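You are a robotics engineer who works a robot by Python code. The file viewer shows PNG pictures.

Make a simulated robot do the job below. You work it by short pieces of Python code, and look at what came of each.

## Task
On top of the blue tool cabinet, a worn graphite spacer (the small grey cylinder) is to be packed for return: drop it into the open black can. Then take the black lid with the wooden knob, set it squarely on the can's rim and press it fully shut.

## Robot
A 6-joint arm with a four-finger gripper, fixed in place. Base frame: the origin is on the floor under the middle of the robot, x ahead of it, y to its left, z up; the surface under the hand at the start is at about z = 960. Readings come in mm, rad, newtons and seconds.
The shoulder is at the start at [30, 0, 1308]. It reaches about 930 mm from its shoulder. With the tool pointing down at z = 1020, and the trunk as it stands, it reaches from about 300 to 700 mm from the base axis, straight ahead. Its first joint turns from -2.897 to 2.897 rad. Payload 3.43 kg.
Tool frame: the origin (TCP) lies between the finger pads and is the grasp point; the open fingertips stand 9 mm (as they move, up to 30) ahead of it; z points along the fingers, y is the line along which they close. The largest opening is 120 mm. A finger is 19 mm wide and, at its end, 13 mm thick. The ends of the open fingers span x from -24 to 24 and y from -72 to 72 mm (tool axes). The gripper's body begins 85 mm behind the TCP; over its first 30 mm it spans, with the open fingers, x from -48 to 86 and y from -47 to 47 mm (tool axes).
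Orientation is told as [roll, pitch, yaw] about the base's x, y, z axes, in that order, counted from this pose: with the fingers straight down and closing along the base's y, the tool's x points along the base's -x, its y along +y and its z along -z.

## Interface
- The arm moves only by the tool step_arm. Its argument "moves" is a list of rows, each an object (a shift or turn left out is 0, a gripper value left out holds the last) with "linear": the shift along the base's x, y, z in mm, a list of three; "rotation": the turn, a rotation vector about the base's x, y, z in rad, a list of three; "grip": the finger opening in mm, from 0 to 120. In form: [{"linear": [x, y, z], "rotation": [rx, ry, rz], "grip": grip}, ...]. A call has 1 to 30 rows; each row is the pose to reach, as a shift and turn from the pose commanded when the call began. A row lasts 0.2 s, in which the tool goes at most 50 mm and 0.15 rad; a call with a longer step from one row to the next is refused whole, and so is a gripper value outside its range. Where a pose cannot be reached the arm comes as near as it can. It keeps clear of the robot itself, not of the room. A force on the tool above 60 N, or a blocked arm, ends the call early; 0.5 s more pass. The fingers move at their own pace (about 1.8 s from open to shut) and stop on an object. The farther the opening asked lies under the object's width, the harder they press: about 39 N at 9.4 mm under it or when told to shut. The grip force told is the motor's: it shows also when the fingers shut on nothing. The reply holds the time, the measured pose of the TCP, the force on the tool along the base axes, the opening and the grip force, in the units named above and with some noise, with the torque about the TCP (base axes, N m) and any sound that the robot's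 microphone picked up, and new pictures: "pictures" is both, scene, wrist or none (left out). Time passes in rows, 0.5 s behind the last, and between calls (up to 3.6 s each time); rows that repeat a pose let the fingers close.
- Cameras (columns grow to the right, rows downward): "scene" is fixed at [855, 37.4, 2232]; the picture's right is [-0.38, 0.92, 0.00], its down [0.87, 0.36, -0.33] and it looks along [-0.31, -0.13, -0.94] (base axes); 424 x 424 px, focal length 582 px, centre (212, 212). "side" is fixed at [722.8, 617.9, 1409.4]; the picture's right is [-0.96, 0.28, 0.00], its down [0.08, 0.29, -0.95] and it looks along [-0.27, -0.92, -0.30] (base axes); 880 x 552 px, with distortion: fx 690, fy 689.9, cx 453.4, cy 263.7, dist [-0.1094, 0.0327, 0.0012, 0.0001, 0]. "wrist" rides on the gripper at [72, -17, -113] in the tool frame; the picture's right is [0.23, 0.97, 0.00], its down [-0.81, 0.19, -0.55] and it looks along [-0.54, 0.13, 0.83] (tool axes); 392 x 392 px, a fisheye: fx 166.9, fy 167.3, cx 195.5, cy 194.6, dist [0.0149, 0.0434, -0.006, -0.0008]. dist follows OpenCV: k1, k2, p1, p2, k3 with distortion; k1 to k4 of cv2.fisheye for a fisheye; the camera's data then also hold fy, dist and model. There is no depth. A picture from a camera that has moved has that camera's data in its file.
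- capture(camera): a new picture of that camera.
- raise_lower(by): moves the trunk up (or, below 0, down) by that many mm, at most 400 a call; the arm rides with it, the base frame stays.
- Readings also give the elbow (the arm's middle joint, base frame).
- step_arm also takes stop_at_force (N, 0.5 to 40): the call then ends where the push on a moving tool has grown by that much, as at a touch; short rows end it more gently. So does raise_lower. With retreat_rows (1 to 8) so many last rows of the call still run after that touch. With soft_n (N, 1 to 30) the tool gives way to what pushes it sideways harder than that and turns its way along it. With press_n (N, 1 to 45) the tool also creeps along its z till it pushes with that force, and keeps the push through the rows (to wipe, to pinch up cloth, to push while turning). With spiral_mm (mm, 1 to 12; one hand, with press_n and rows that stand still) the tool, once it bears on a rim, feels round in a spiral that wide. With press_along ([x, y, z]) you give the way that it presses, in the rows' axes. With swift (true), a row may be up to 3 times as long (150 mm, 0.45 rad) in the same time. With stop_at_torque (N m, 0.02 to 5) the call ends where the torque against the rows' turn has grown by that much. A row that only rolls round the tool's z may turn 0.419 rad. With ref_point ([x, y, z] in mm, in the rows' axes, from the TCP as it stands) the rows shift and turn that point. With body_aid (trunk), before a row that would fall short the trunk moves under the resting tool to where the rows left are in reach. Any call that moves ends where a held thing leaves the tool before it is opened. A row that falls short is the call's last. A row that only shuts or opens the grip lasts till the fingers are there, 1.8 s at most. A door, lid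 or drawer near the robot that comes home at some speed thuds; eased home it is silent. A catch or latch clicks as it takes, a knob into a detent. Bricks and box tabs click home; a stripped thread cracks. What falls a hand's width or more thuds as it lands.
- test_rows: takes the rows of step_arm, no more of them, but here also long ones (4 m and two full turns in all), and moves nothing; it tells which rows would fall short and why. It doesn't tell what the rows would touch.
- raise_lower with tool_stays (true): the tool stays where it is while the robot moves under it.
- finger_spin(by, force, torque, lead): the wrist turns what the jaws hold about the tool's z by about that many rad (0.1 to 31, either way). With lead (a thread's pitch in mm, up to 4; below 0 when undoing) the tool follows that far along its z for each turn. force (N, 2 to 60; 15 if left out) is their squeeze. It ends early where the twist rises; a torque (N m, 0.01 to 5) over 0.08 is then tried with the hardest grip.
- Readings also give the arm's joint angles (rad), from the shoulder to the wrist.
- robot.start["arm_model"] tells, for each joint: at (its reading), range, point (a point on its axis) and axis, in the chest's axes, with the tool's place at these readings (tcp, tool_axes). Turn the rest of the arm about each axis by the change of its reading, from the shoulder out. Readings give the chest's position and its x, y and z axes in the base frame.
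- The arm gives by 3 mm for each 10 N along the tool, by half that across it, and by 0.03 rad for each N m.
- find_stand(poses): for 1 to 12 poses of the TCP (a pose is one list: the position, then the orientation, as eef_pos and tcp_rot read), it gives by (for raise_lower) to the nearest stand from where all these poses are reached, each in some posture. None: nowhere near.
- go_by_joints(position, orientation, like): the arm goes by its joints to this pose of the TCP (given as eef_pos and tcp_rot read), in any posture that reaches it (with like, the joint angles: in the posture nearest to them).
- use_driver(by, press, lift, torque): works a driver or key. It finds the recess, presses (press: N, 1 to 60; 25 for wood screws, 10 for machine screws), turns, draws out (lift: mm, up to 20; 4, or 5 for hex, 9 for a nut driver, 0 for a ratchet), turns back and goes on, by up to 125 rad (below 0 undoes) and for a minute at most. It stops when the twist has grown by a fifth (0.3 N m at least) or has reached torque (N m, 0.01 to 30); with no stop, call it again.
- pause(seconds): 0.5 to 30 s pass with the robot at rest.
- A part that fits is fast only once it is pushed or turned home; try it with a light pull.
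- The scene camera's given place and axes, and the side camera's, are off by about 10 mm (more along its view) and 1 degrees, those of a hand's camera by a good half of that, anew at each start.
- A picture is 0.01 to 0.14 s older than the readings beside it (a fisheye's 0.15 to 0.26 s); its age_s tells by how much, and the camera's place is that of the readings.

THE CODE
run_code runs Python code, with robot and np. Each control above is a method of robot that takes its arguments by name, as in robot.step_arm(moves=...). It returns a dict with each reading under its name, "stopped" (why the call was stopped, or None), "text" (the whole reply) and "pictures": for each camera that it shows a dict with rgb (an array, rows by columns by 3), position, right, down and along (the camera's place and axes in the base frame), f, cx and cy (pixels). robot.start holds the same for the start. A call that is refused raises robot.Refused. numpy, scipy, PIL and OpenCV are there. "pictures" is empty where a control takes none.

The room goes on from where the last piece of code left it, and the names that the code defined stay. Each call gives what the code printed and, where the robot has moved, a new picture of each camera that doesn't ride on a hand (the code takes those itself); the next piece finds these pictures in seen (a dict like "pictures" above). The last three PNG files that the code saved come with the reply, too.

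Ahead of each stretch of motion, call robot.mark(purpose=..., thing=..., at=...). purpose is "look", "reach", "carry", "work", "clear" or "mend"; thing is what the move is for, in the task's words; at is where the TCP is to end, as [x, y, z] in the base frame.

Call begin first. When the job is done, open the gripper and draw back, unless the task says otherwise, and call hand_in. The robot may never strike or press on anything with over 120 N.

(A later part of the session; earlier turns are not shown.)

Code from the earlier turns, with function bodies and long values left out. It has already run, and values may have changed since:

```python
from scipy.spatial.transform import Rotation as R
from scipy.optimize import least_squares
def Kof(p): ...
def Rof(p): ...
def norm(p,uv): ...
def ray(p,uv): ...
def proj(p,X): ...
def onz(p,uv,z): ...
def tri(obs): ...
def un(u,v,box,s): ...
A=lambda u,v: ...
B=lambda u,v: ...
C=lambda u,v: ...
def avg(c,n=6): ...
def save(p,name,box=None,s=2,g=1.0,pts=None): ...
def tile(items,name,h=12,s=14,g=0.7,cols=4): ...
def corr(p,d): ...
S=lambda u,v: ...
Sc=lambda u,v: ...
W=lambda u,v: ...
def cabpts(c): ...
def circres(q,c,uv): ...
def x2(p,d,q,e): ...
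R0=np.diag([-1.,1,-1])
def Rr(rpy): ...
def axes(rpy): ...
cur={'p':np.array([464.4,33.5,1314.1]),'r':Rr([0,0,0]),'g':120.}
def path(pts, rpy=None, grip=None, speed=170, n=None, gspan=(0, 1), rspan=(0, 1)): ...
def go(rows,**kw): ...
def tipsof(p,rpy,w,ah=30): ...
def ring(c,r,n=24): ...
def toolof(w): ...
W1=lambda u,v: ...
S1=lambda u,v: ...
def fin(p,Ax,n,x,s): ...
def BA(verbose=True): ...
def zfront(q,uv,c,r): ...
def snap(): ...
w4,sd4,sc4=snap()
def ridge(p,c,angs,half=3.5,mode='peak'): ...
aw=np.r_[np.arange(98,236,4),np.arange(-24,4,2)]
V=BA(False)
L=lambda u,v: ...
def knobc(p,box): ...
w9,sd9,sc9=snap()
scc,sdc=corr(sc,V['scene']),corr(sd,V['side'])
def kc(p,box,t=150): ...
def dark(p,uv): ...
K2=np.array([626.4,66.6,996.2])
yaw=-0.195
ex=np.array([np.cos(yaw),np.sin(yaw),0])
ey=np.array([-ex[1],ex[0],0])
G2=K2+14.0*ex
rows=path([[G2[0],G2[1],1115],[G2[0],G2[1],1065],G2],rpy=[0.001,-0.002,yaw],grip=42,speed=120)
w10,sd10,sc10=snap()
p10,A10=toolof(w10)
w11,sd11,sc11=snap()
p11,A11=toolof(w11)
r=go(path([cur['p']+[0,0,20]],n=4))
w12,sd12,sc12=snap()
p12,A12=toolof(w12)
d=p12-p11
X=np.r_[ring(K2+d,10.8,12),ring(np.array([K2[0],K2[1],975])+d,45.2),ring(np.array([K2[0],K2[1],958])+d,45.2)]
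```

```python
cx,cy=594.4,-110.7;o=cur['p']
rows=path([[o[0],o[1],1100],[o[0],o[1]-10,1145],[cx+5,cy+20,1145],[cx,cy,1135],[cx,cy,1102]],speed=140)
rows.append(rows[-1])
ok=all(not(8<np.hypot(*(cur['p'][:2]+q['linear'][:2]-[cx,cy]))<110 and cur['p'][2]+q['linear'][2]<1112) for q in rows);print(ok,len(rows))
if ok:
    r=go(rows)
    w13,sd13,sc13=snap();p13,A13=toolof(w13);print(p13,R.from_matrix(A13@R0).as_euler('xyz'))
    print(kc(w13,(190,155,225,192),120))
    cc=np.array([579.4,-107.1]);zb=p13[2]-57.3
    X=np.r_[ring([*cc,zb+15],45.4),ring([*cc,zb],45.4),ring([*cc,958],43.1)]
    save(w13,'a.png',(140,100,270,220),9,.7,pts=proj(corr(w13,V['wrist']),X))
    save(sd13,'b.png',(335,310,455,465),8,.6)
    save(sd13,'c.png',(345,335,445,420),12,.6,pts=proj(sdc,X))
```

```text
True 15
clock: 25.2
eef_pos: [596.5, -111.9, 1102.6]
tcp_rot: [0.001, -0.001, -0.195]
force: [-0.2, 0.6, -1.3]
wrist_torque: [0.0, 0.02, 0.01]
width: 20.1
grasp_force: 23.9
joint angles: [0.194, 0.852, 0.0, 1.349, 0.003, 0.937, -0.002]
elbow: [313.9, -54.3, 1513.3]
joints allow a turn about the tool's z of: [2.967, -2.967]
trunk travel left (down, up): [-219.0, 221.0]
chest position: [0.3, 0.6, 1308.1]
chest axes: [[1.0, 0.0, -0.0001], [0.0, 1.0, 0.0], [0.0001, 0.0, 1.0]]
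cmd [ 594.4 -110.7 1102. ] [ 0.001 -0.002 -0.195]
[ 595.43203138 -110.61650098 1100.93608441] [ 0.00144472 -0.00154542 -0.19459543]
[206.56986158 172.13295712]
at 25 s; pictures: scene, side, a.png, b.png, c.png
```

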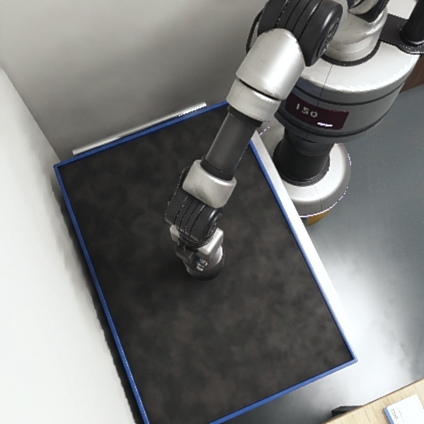

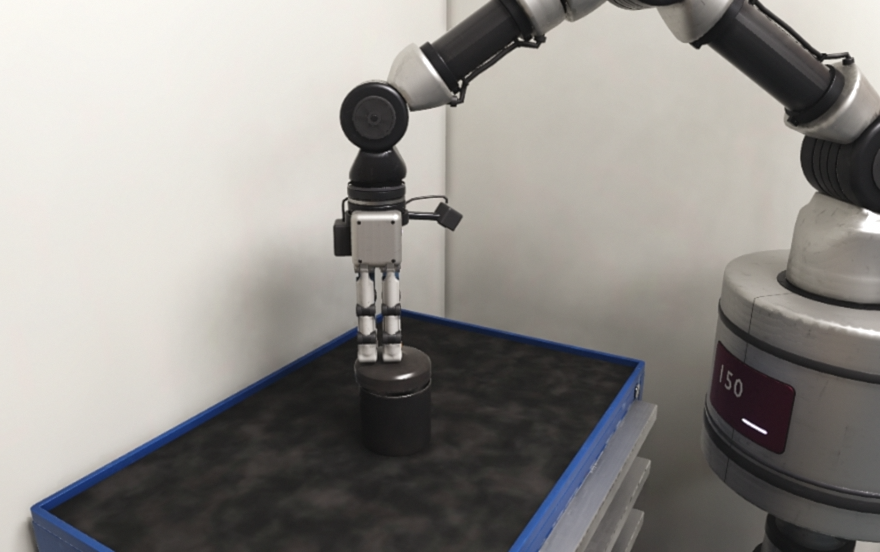

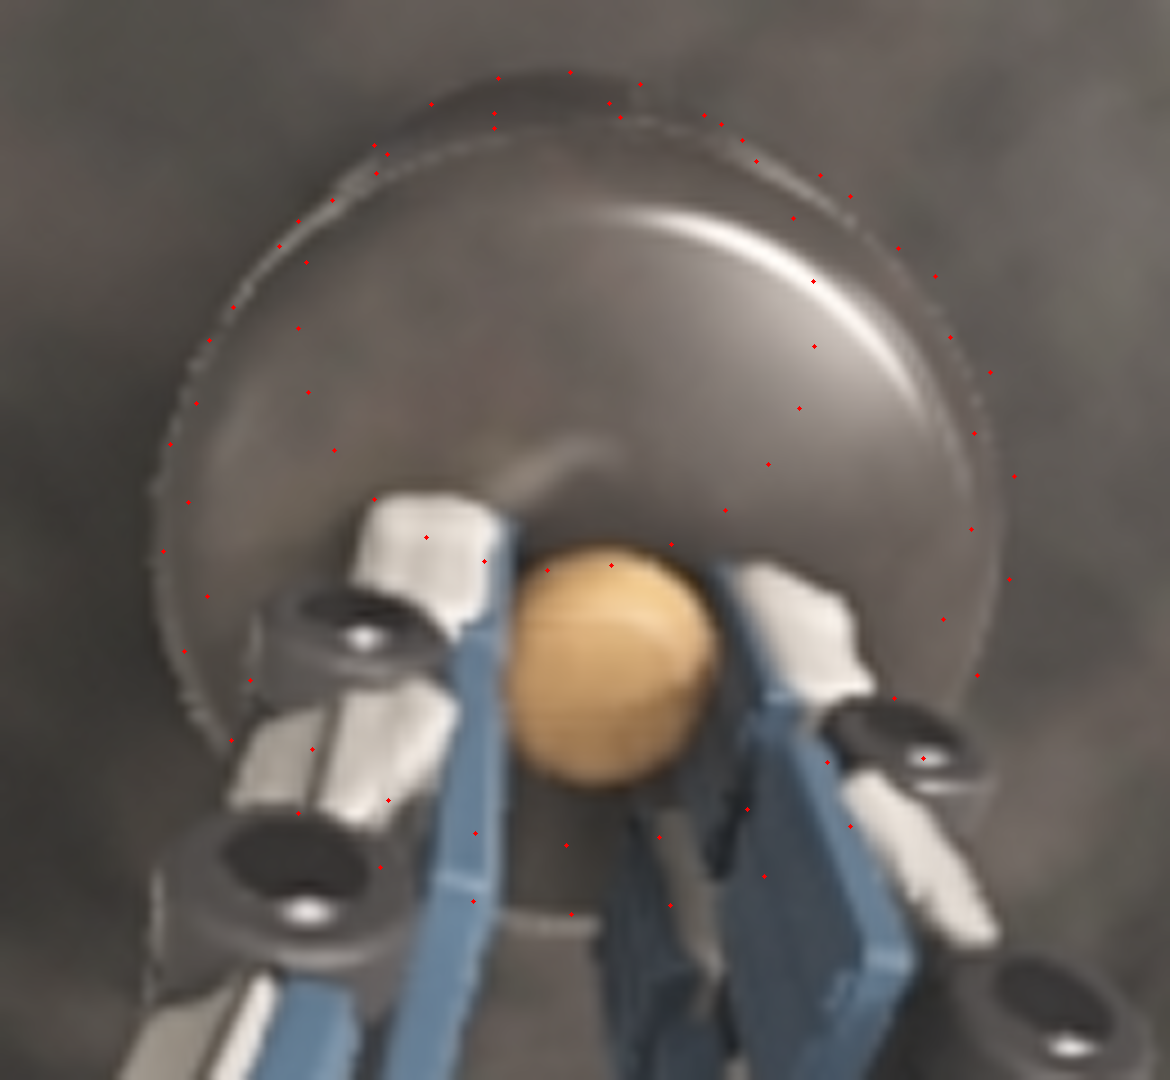

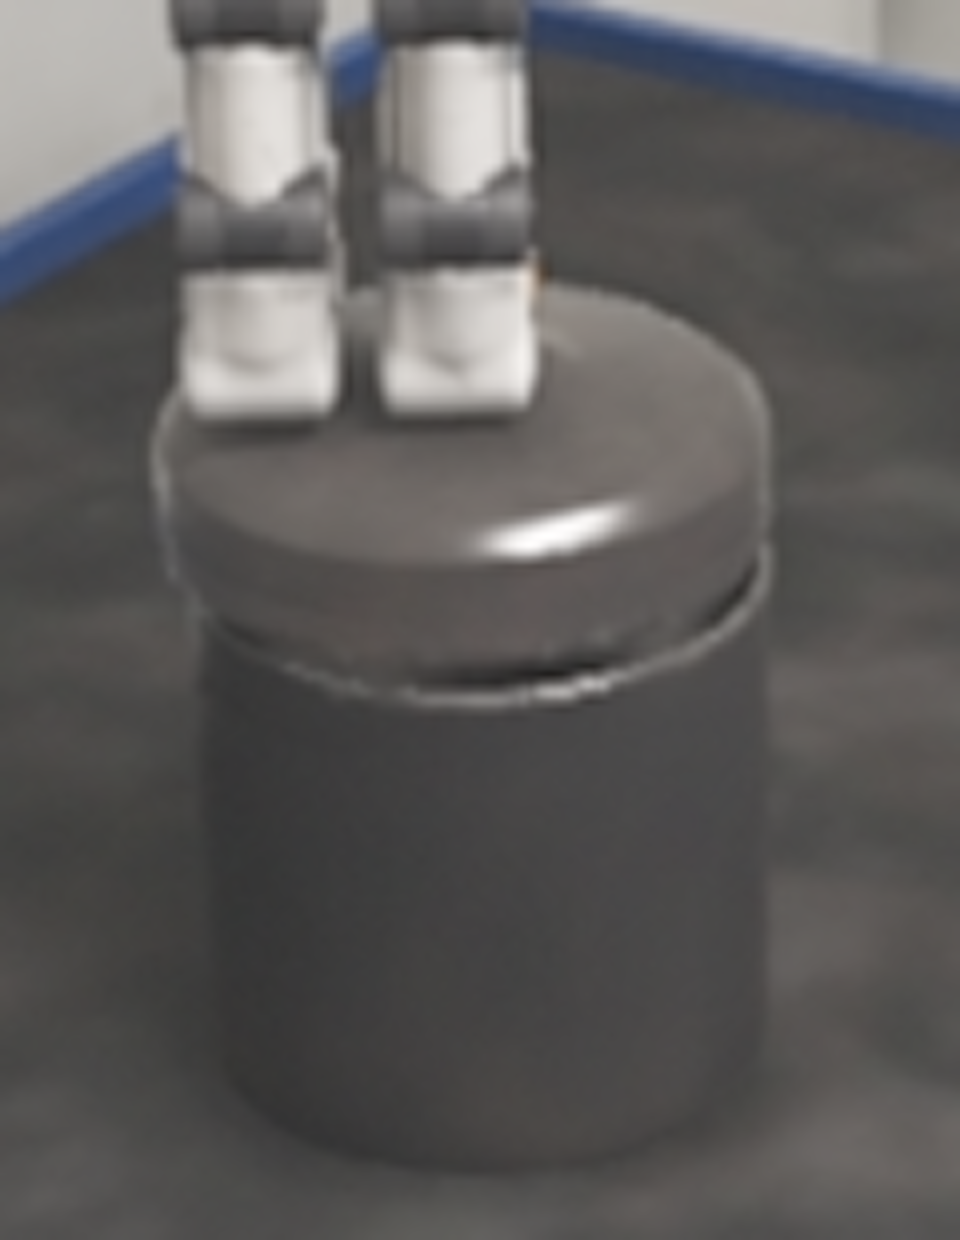

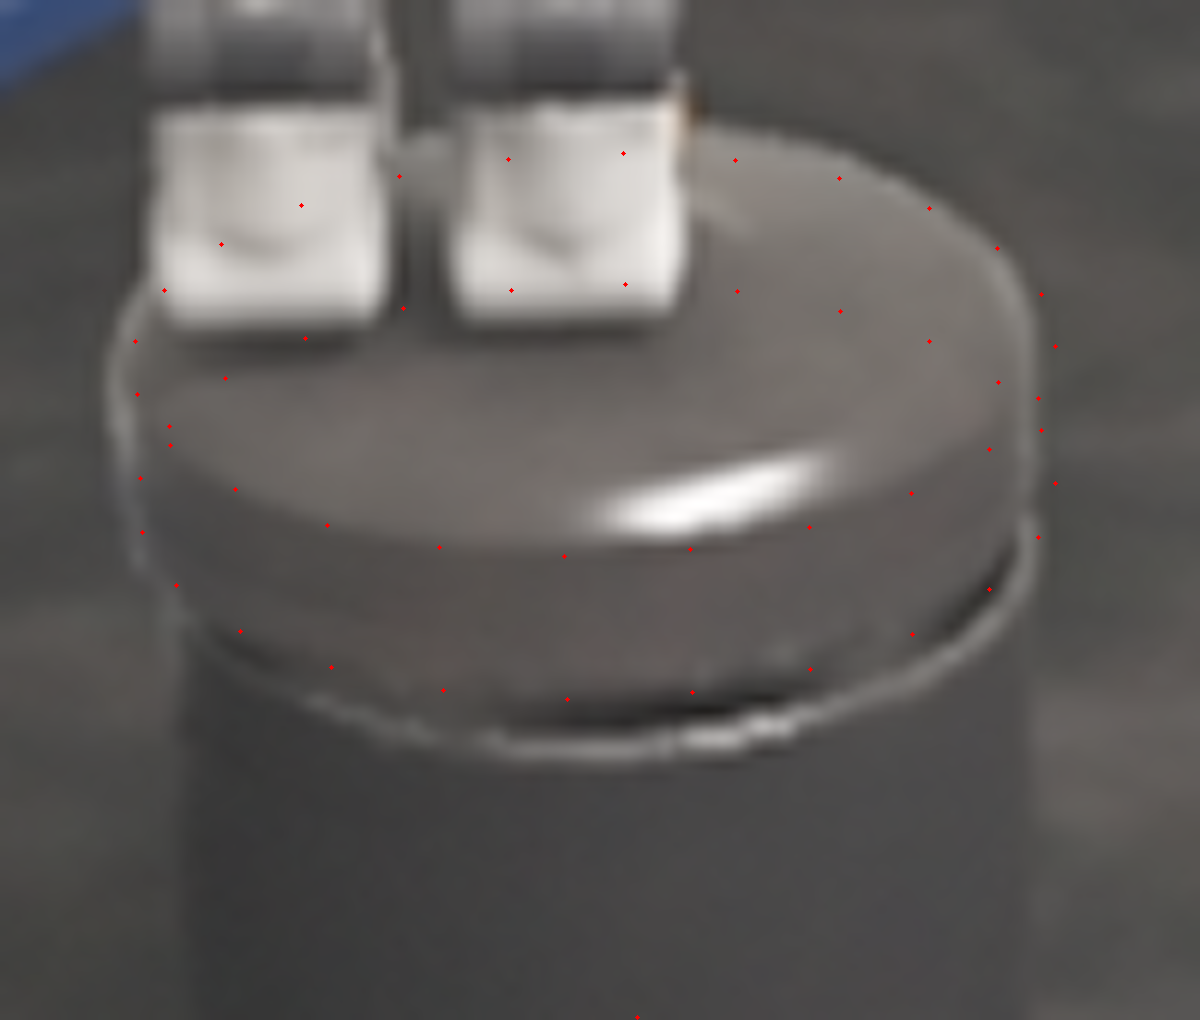

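```python
def fitc(p,c,angs,half,mode,free_r=False):
    u,st=ridge(p,np.array(c,float),angs,half,mode);q=corr(p,V[p['cam']])
    if free_r:
        s=least_squares(lambda x:circres(q,np.r_[x[:2],c[2],x[2]],u),[c[0],c[1],c[3]],loss='soft_l1',f_scale=.3)
    else: s=least_squares(lambda x:circres(q,np.r_[x,c[2:]],u),c[:2],loss='soft_l1',f_scale=.3)
    d=s.x[:2]-cc
    return s.x.round(2),'ex %.2f ey %.2f rms %.2f'%(d@ex[:2],d@ey[:2],np.sqrt((s.fun**2).mean()))
print('can base now',fitc(w13,[*cc,958,43.1],np.arange(150,206,2),2,'edge'))
print('can base w4',fitc(w4,[*cc,958,43.1],np.arange(150,206,2),2,'edge'),fitc(w4,[*cc,958,43.1],np.arange(125,230,2),2,'edge'))
print('rim w4',fitc(w4,[*cc,1036.9,42.4],aw[4:],2,'peak',True))
print('lid',fitc(w13,[cc[0]+1.5,cc[1]-1,zb+15,45.2],np.r_[np.arange(66,150,3),np.arange(195,290,3),np.arange(-15,-3,1)],1.8,'peak',True))
print('side rim',fitc(sd13,[*cc,1036.9,42.4],np.arange(10,165,4),1.5,'peak'),fitc(sd9,[*cc,1036.9,42.4],np.arange(-30,220,4),1.5,'peak'))
```

```text
can base now (array([ 579.45, -109.63]), 'ex 0.54 ey -2.47 rms 0.67')
can base w4 (array([ 579.81, -107.47]), 'ex 0.47 ey -0.28 rms 0.10') (array([ 579.77, -107.42]), 'ex 0.43 ey -0.25 rms 0.13')
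rim w4 (array([ 579.86, -106.82,   42.64]), 'ex 0.40 ey 0.37 rms 0.21')
lid (array([ 580.74, -108.4 ,   44.79]), 'ex 1.57 ey -1.01 rms 0.59')
side rim (array([ 579.19, -106.99]), 'ex -0.22 ey 0.07 rms 0.21') (array([ 579.29, -107.22]), 'ex -0.09 ey -0.14 rms 0.18')
at 25 s; pictures: none, as the robot has not moved
```

```python
im=np.clip((np.array(w13['rgb'])-25)*3.5,0,255)
u,st=ridge(w13,np.array([*cc,958,43.1]),np.arange(134,214,2),2,'edge');print(st.round(1))
save(im,'a.png',(165,98,240,135),16,1)
save(im,'b.png',(165,98,240,135),16,1,pts=proj(corr(w13,V['wrist']),ring([*cc,958],43.1,60)))
```

```text
[36.4 28.  24.4 17.3 11.4  7.9  5.6  4.1  6.1 12.2 12.1  5.2  3.5  5.1  4.1  5.6  7.  10.6 11.8 12.1 12.  12.7 12.7 12.5 12.3 13.3 13.6 13.6 14.5 15.  14.2
 11.9 12.3 12.6 13.  16.2 14.3 14.8 11.   9.4]
at 25 s; pictures: a.png, b.png
```

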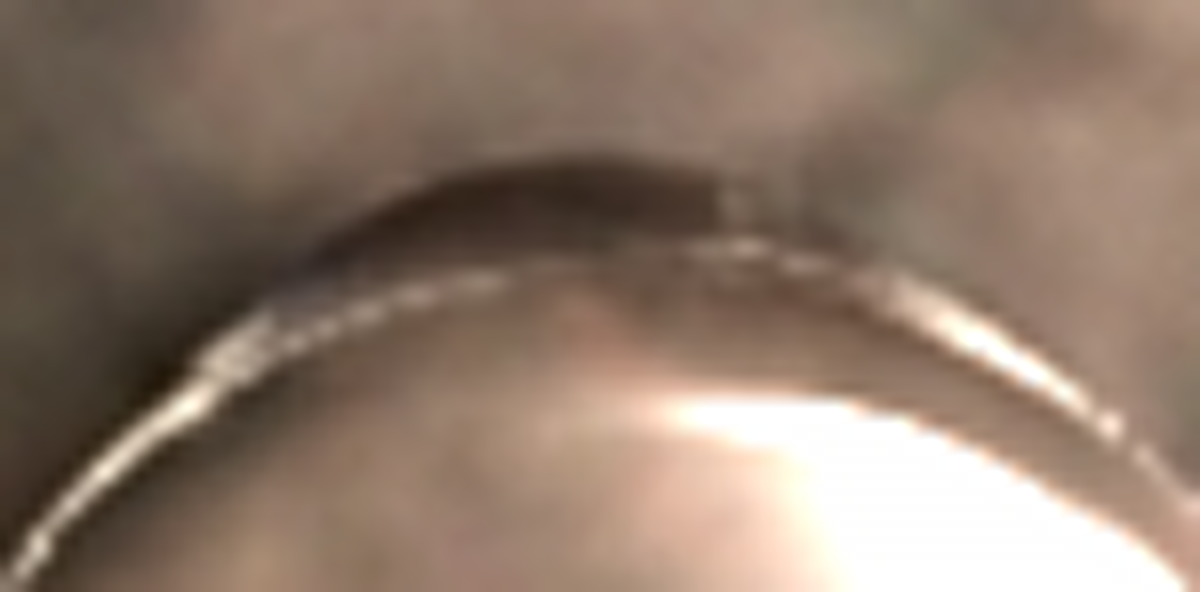

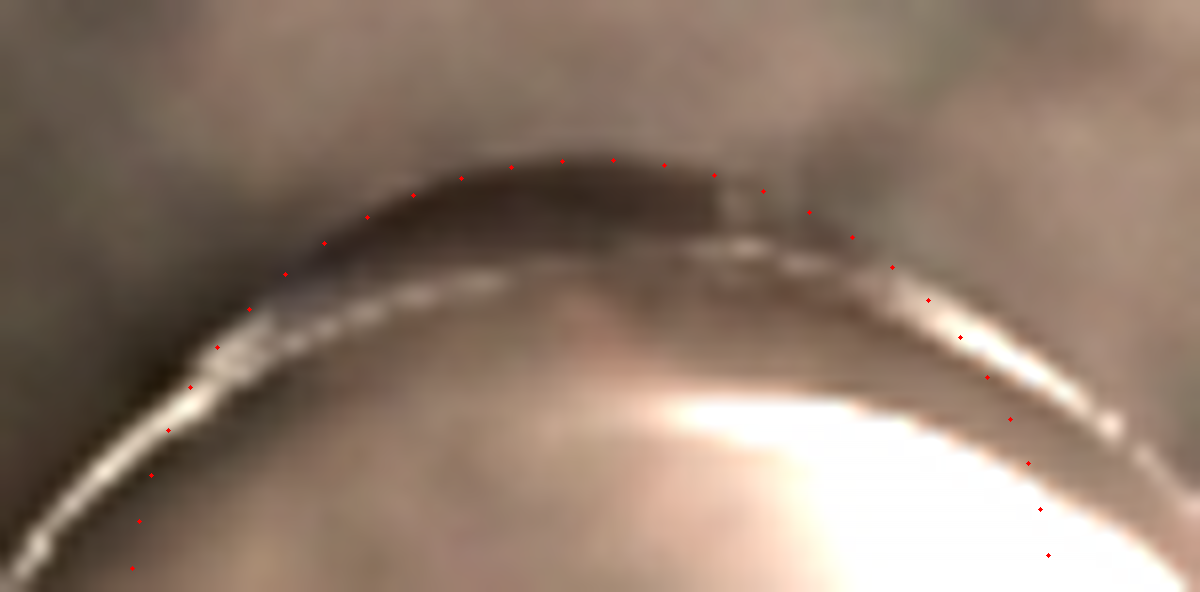

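```python
dl=-2.1*ex+0.8*ey
robot.mark(purpose='carry',thing='black lid onto the can rim',at=[593,-110,1082])
rows=[{'linear':(dl*min(1,(i+1)/1.5)+[0,0,-h]).round(2).tolist(),'rotation':[0,0,0]} for i,h in enumerate([1,2.5,4,6,8,10,12,14,16,18,20,22,24,26,28])]
r=go(rows,stop_at_force=6)
def look(r):
    w,s,c=snap();p,Ax=toolof(w);print(p,R.from_matrix(Ax@R0).as_euler('xyz'))
    zb=p[2]-57.3
    X=np.r_[ring([*cc,zb+15],45.4),ring([*cc,zb],45.4),ring([*cc,958],43.1)]
    save(w,'a.png',(140,100,270,220),8,.7,pts=proj(corr(w,V['wrist']),X))
    save(s,'b.png',(335,320,455,465),8,.6)
    save(s,'c.png',(345,340,445,425),11,.6,pts=proj(sdc,X))
    return w,s,c,p
w14,sd14,sc14,p14=look(r)
```

```text
clock: 28.5
eef_pos: [593.7, -109.3, 1081.6]
tcp_rot: [0.003, 0.0, -0.195]
force: [0.1, -0.3, 1.9]
wrist_torque: [0.01, 0.01, 0.01]
width: 20.1
grasp_force: 23.9
joint angles: [0.194, 0.876, 0.0, 1.37, 0.003, 0.894, 0.0]
elbow: [317.1, -56.6, 1504.7]
joints allow a turn about the tool's z of: [2.967, -2.967]
trunk travel left (down, up): [-219.0, 221.0]
chest position: [0.2, 0.6, 1308.1]
chest axes: [[1.0, 0.0, 0.0], [0.0, 1.0, 0.0], [0.0, 0.0, 1.0]]
heard: snap
stopped in row 14: the force on the tool changed by as much as was asked; the commanded pose now lies on the row's line, as far along as the tool got
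cmd [ 593.7 -109.3 1081.6] [ 0.003  0.    -0.195]
[ 592.7290063  -109.19871654 1080.90663313] [ 0.00244992  0.00049125 -0.19512016]
at 28 s; pictures: scene, side, a.png, b.png, c.png
```

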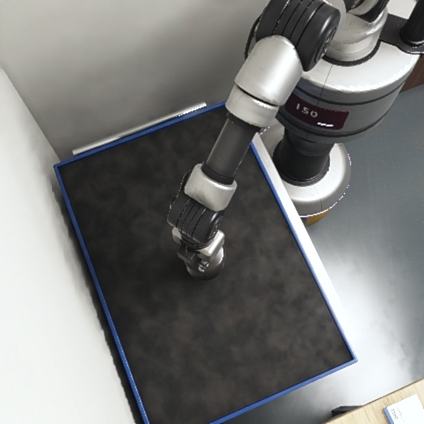

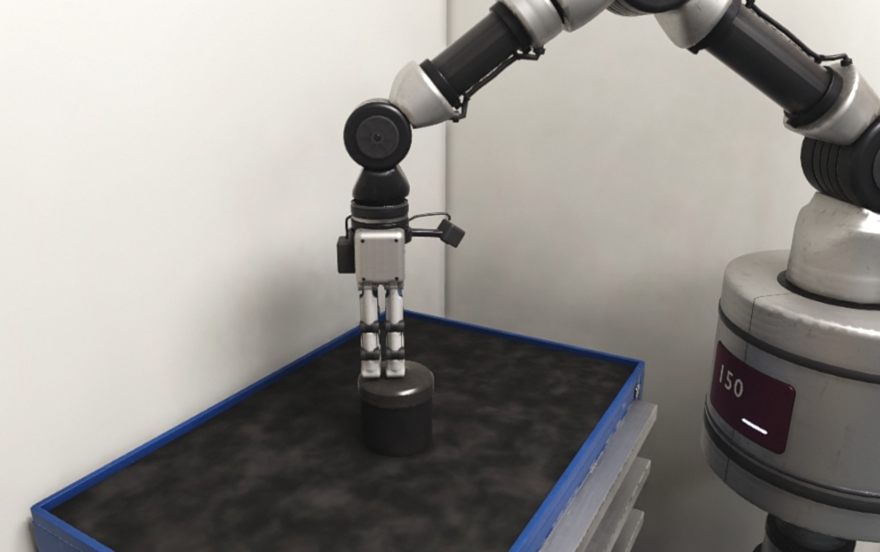

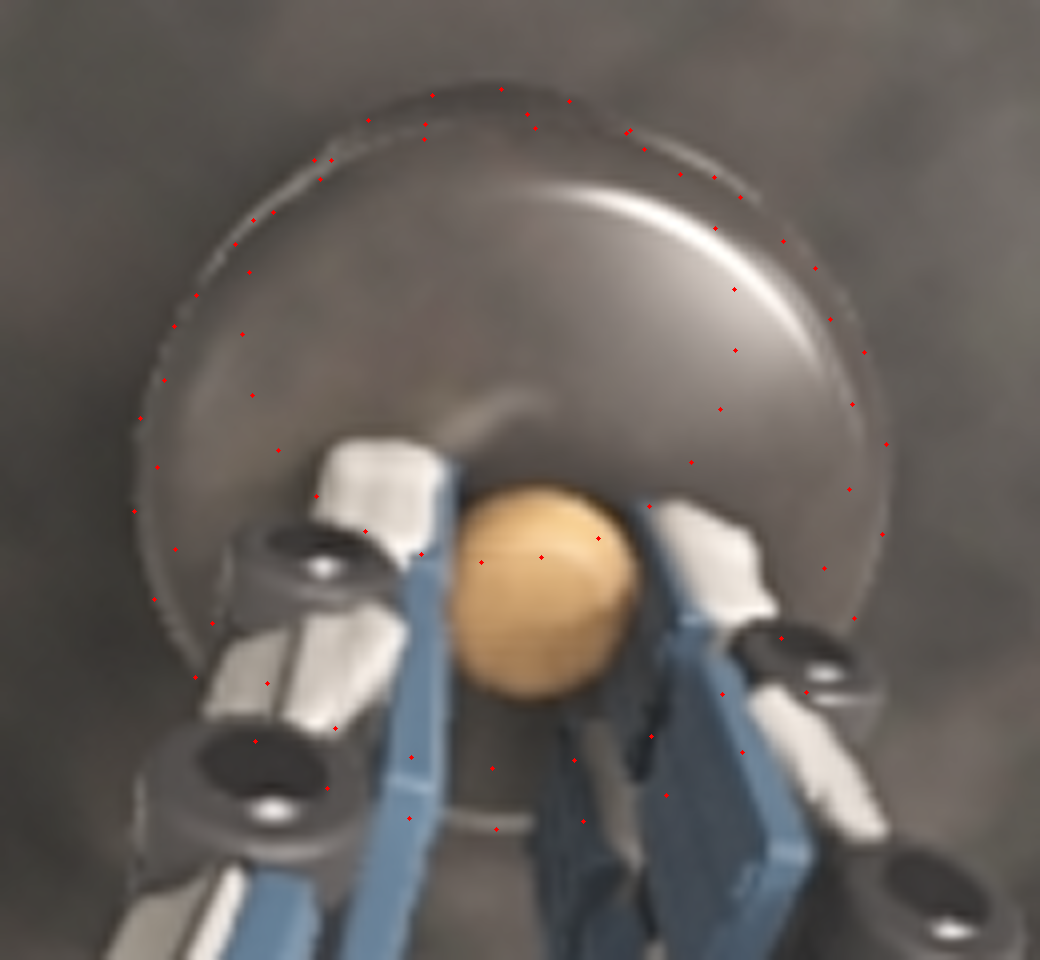

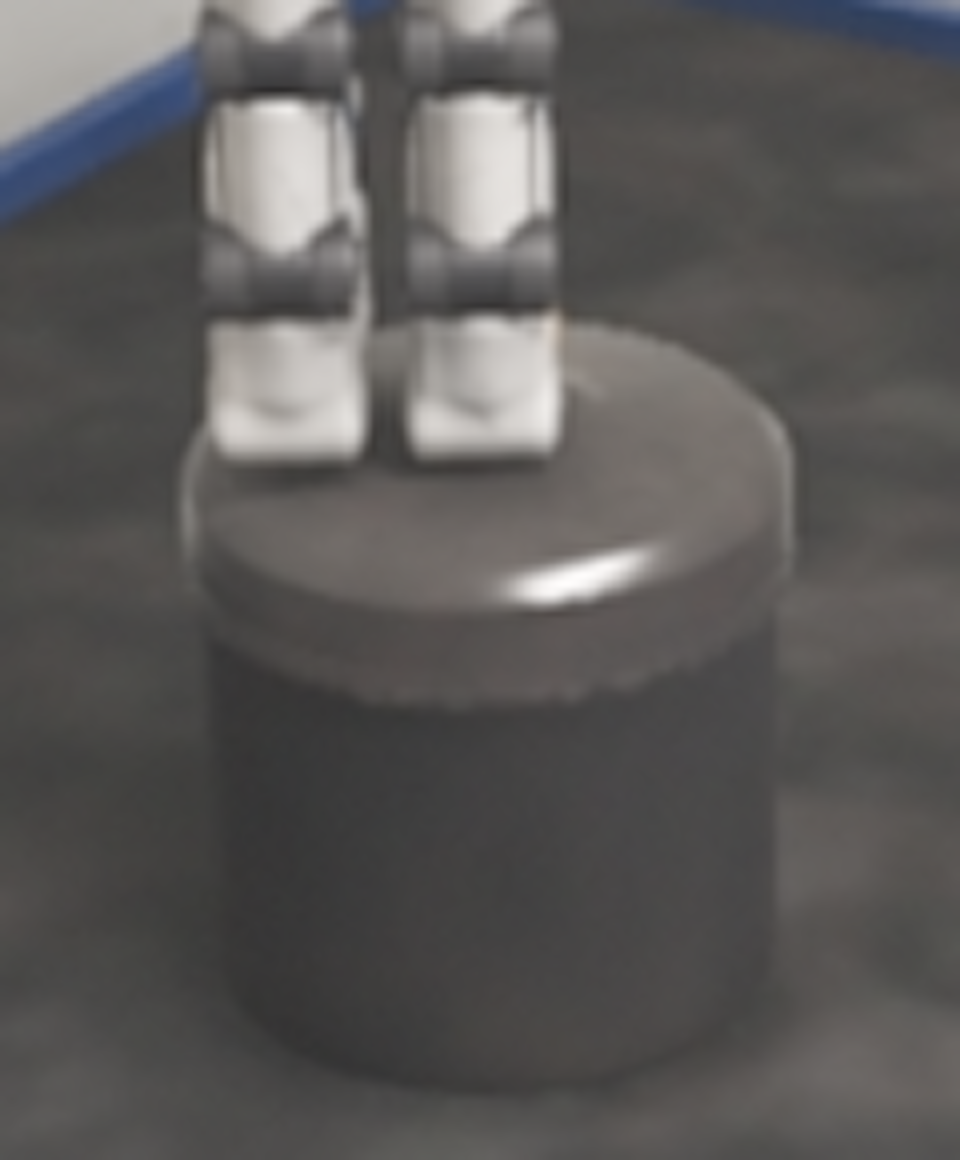

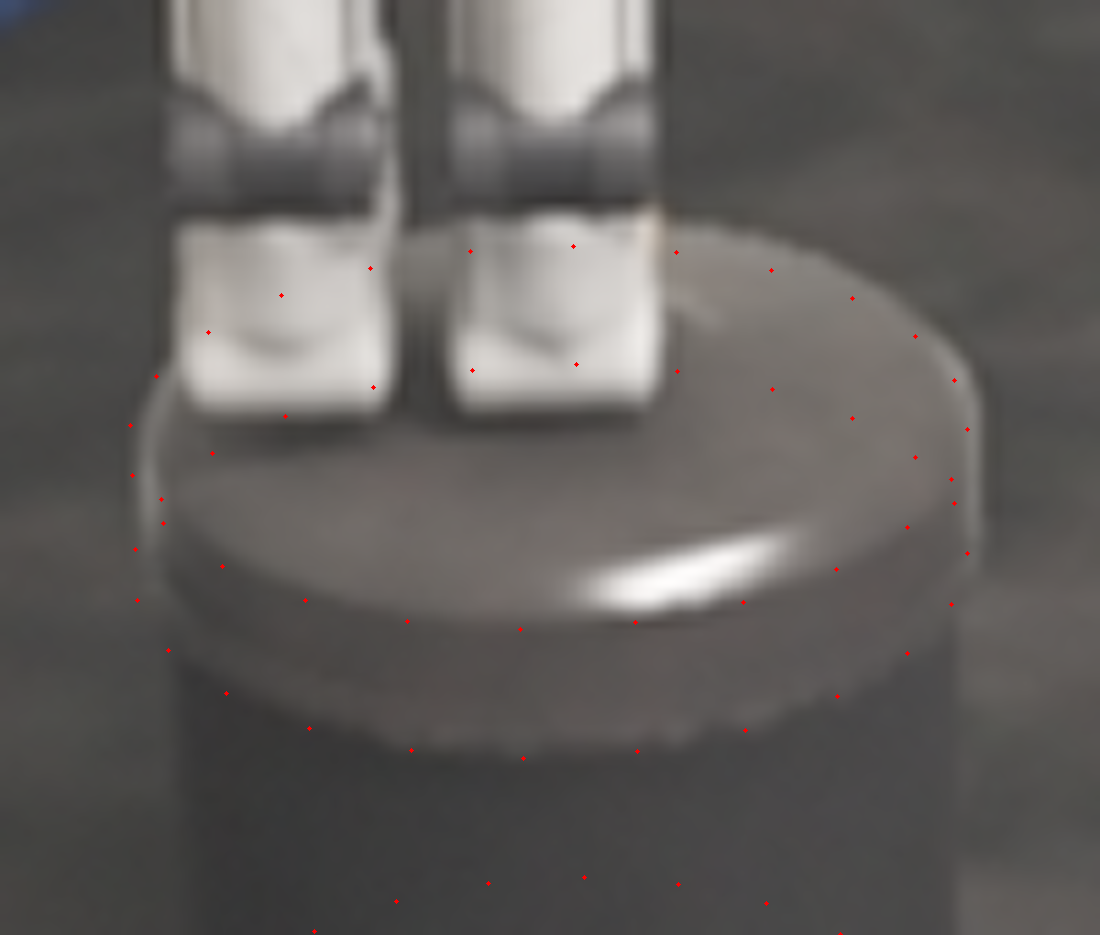

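```python
robot.mark(purpose='work',thing='press the black lid shut',at=[593,-109,1080])
rows=[{'linear':[0,0,-h],'rotation':[0,0,0]} for h in (2,4,6,7.5,9,10,11,12)]
r=go(rows,stop_at_force=22)
w15,sd15,sc15,p15=look(r)
```

```text
clock: 31.0
eef_pos: [593.0, -108.2, 1080.6]
tcp_rot: [0.003, -0.001, -0.195]
force: [-0.5, -0.6, 1.2]
wrist_torque: [0.06, 0.07, 0.03]
width: 20.1
grasp_force: 24.3
joint angles: [0.192, 0.88, 0.0, 1.368, 0.003, 0.892, 0.0]
elbow: [323.7, -56.7, 1505.6]
joints allow a turn about the tool's z of: [2.967, -2.967]
trunk travel left (down, up): [-219.0, 221.0]
chest position: [-0.2, 0.7, 1308.0]
chest axes: [[1.0, 0.0, 0.0003], [0.0, 1.0, -0.0001], [-0.0003, 0.0001, 1.0]]
heard: pop
stopped in row 8: the force on the tool changed by as much as was asked; the commanded pose now lies on the row's line, as far along as the tool got
cmd [ 593.  -108.2 1080.6] [ 0.003 -0.001 -0.195]
[ 593.07688548 -108.59356361 1080.00593009] [ 0.00311887 -0.00072677 -0.1943441 ]
at 31 s; pictures: scene, side, a.png, b.png, c.png
```

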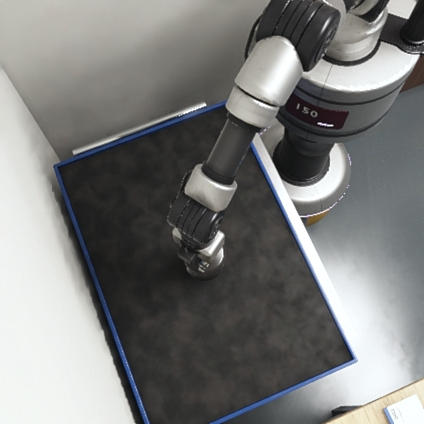

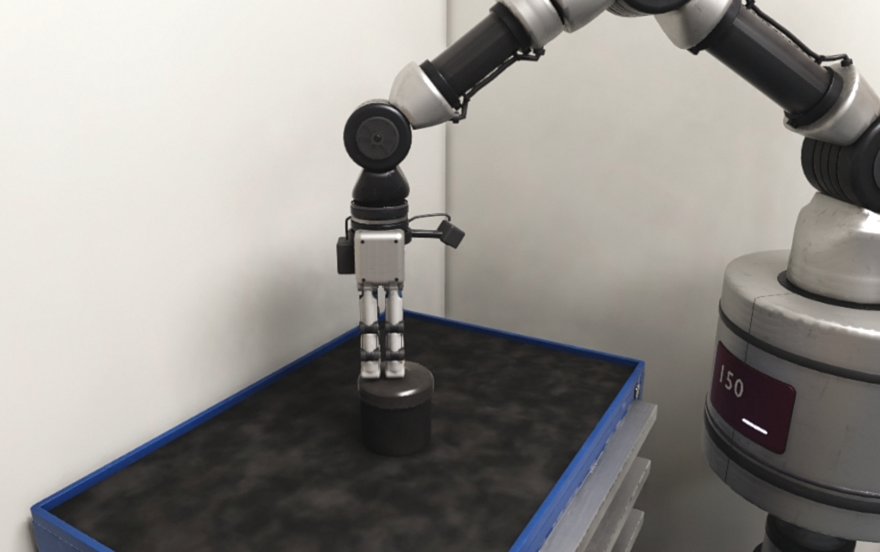

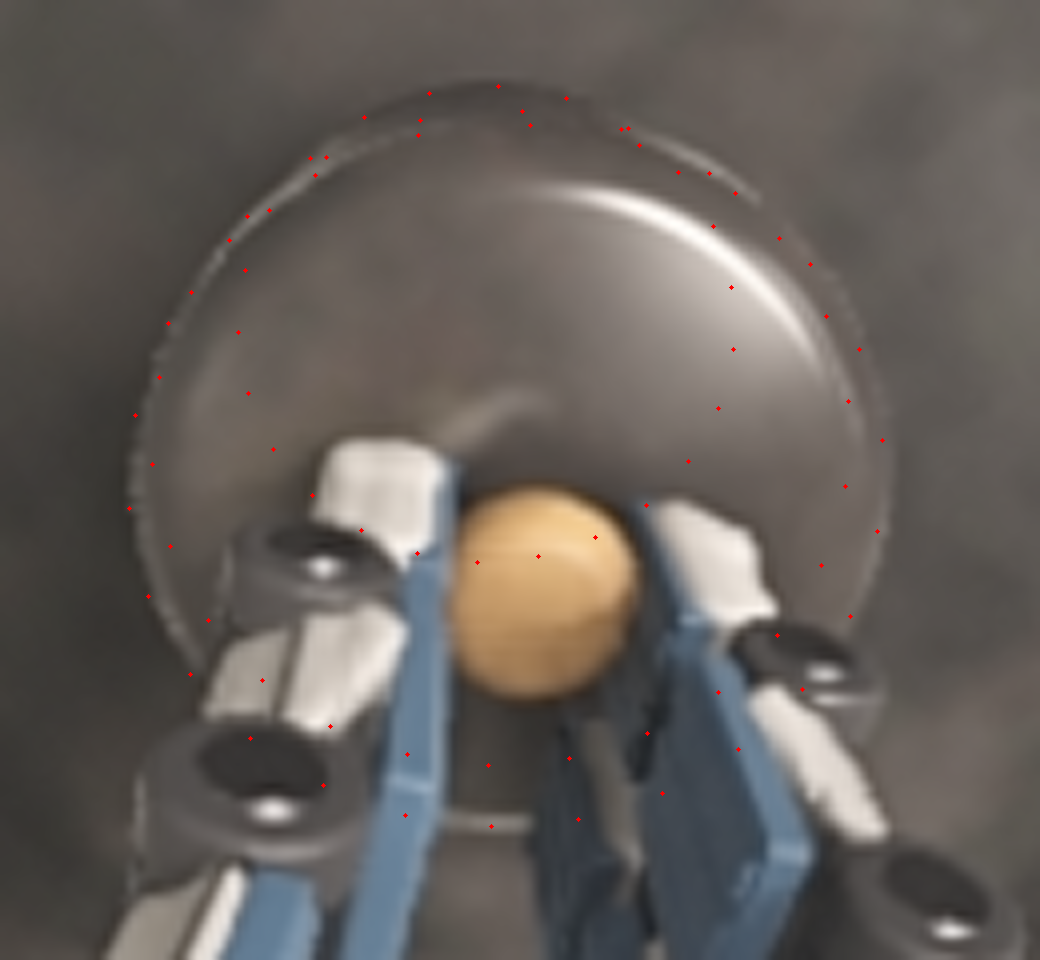

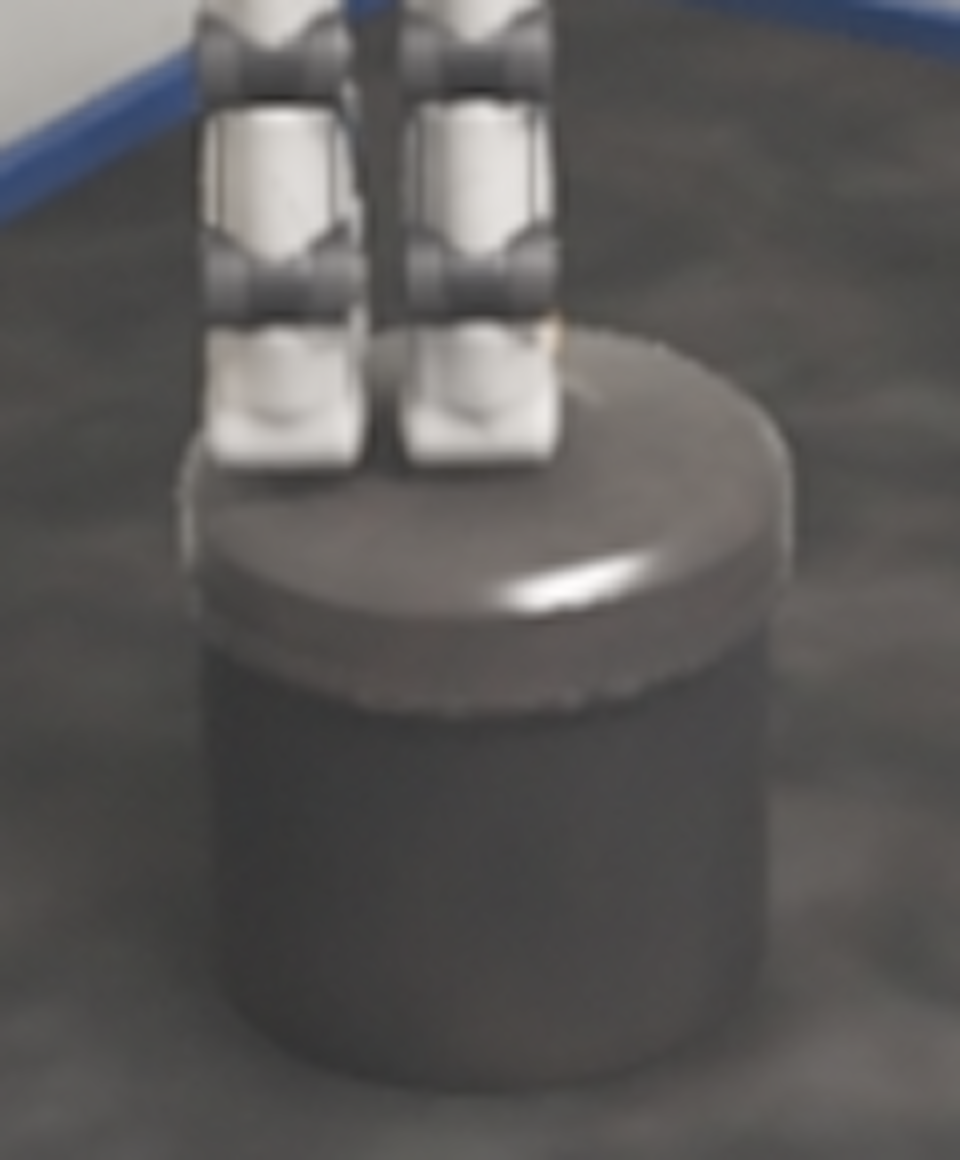

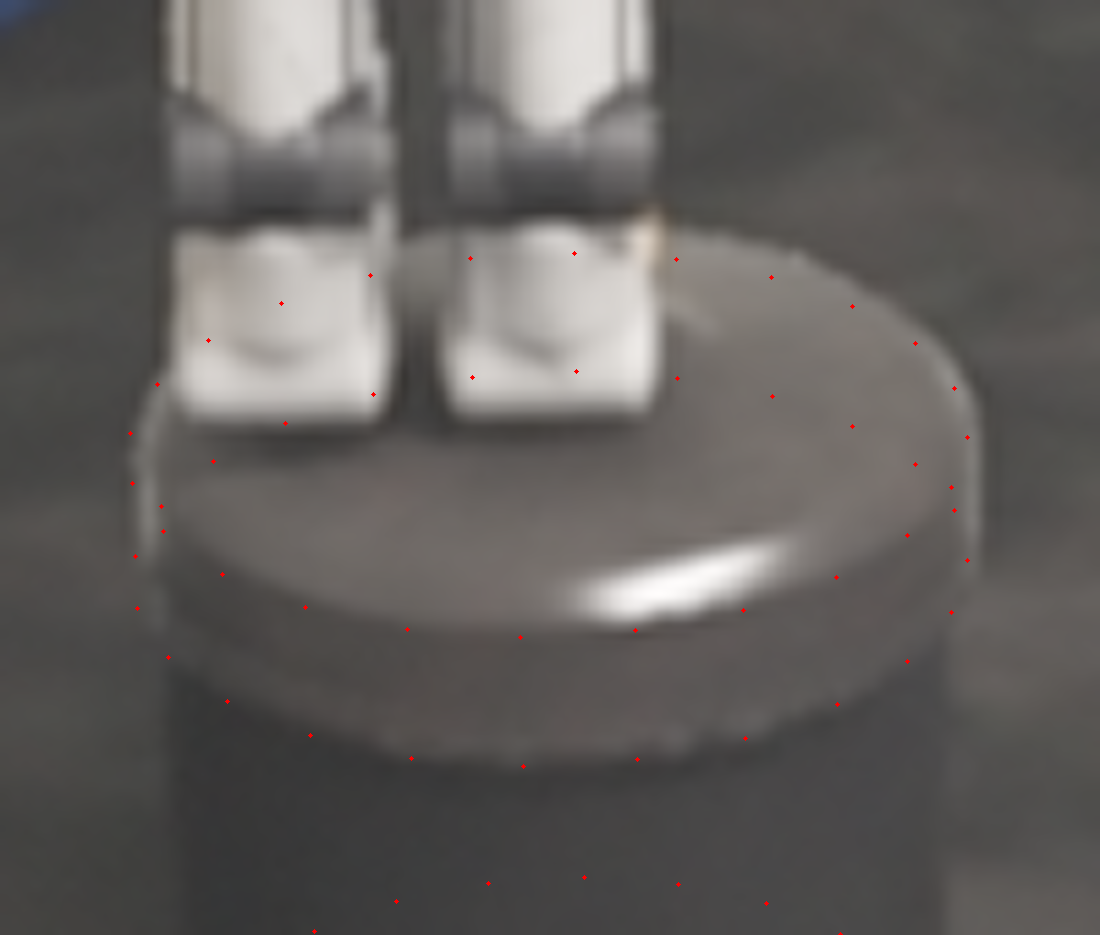

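```python
cur['p']=p15.copy()
robot.mark(purpose='work',thing='check the black lid with a light pull',at=[593,-109,1086])
r=go(path([cur['p']+[0,0,6]],n=3))
w16,sd16,sc16,p16=look(r)
```

```text
clock: 32.0
eef_pos: [592.4, -108.0, 1087.0]
tcp_rot: [0.003, -0.001, -0.195]
force: [0.5, -0.4, 0.1]
wrist_torque: [0.0, 0.0, 0.01]
width: 20.1
grasp_force: 24.0
joint angles: [0.192, 0.866, 0.0, 1.375, 0.003, 0.899, 0.0]
elbow: [317.1, -53.9, 1511.0]
joints allow a turn about the tool's z of: [2.967, -2.967]
trunk travel left (down, up): [-219.0, 221.0]
chest position: [0.3, 0.5, 1308.1]
chest axes: [[1.0, 0.0, -0.0001], [0.0, 1.0, 0.0001], [0.0001, -0.0001, 1.0]]
cmd [ 593.1 -108.6 1086. ] [ 0.003 -0.001 -0.195]
[ 591.94945099 -109.52363131 1087.31277419] [ 0.00134053 -0.00263181 -0.19421458]
at 32 s; pictures: scene, side, a.png, b.png, c.png
```

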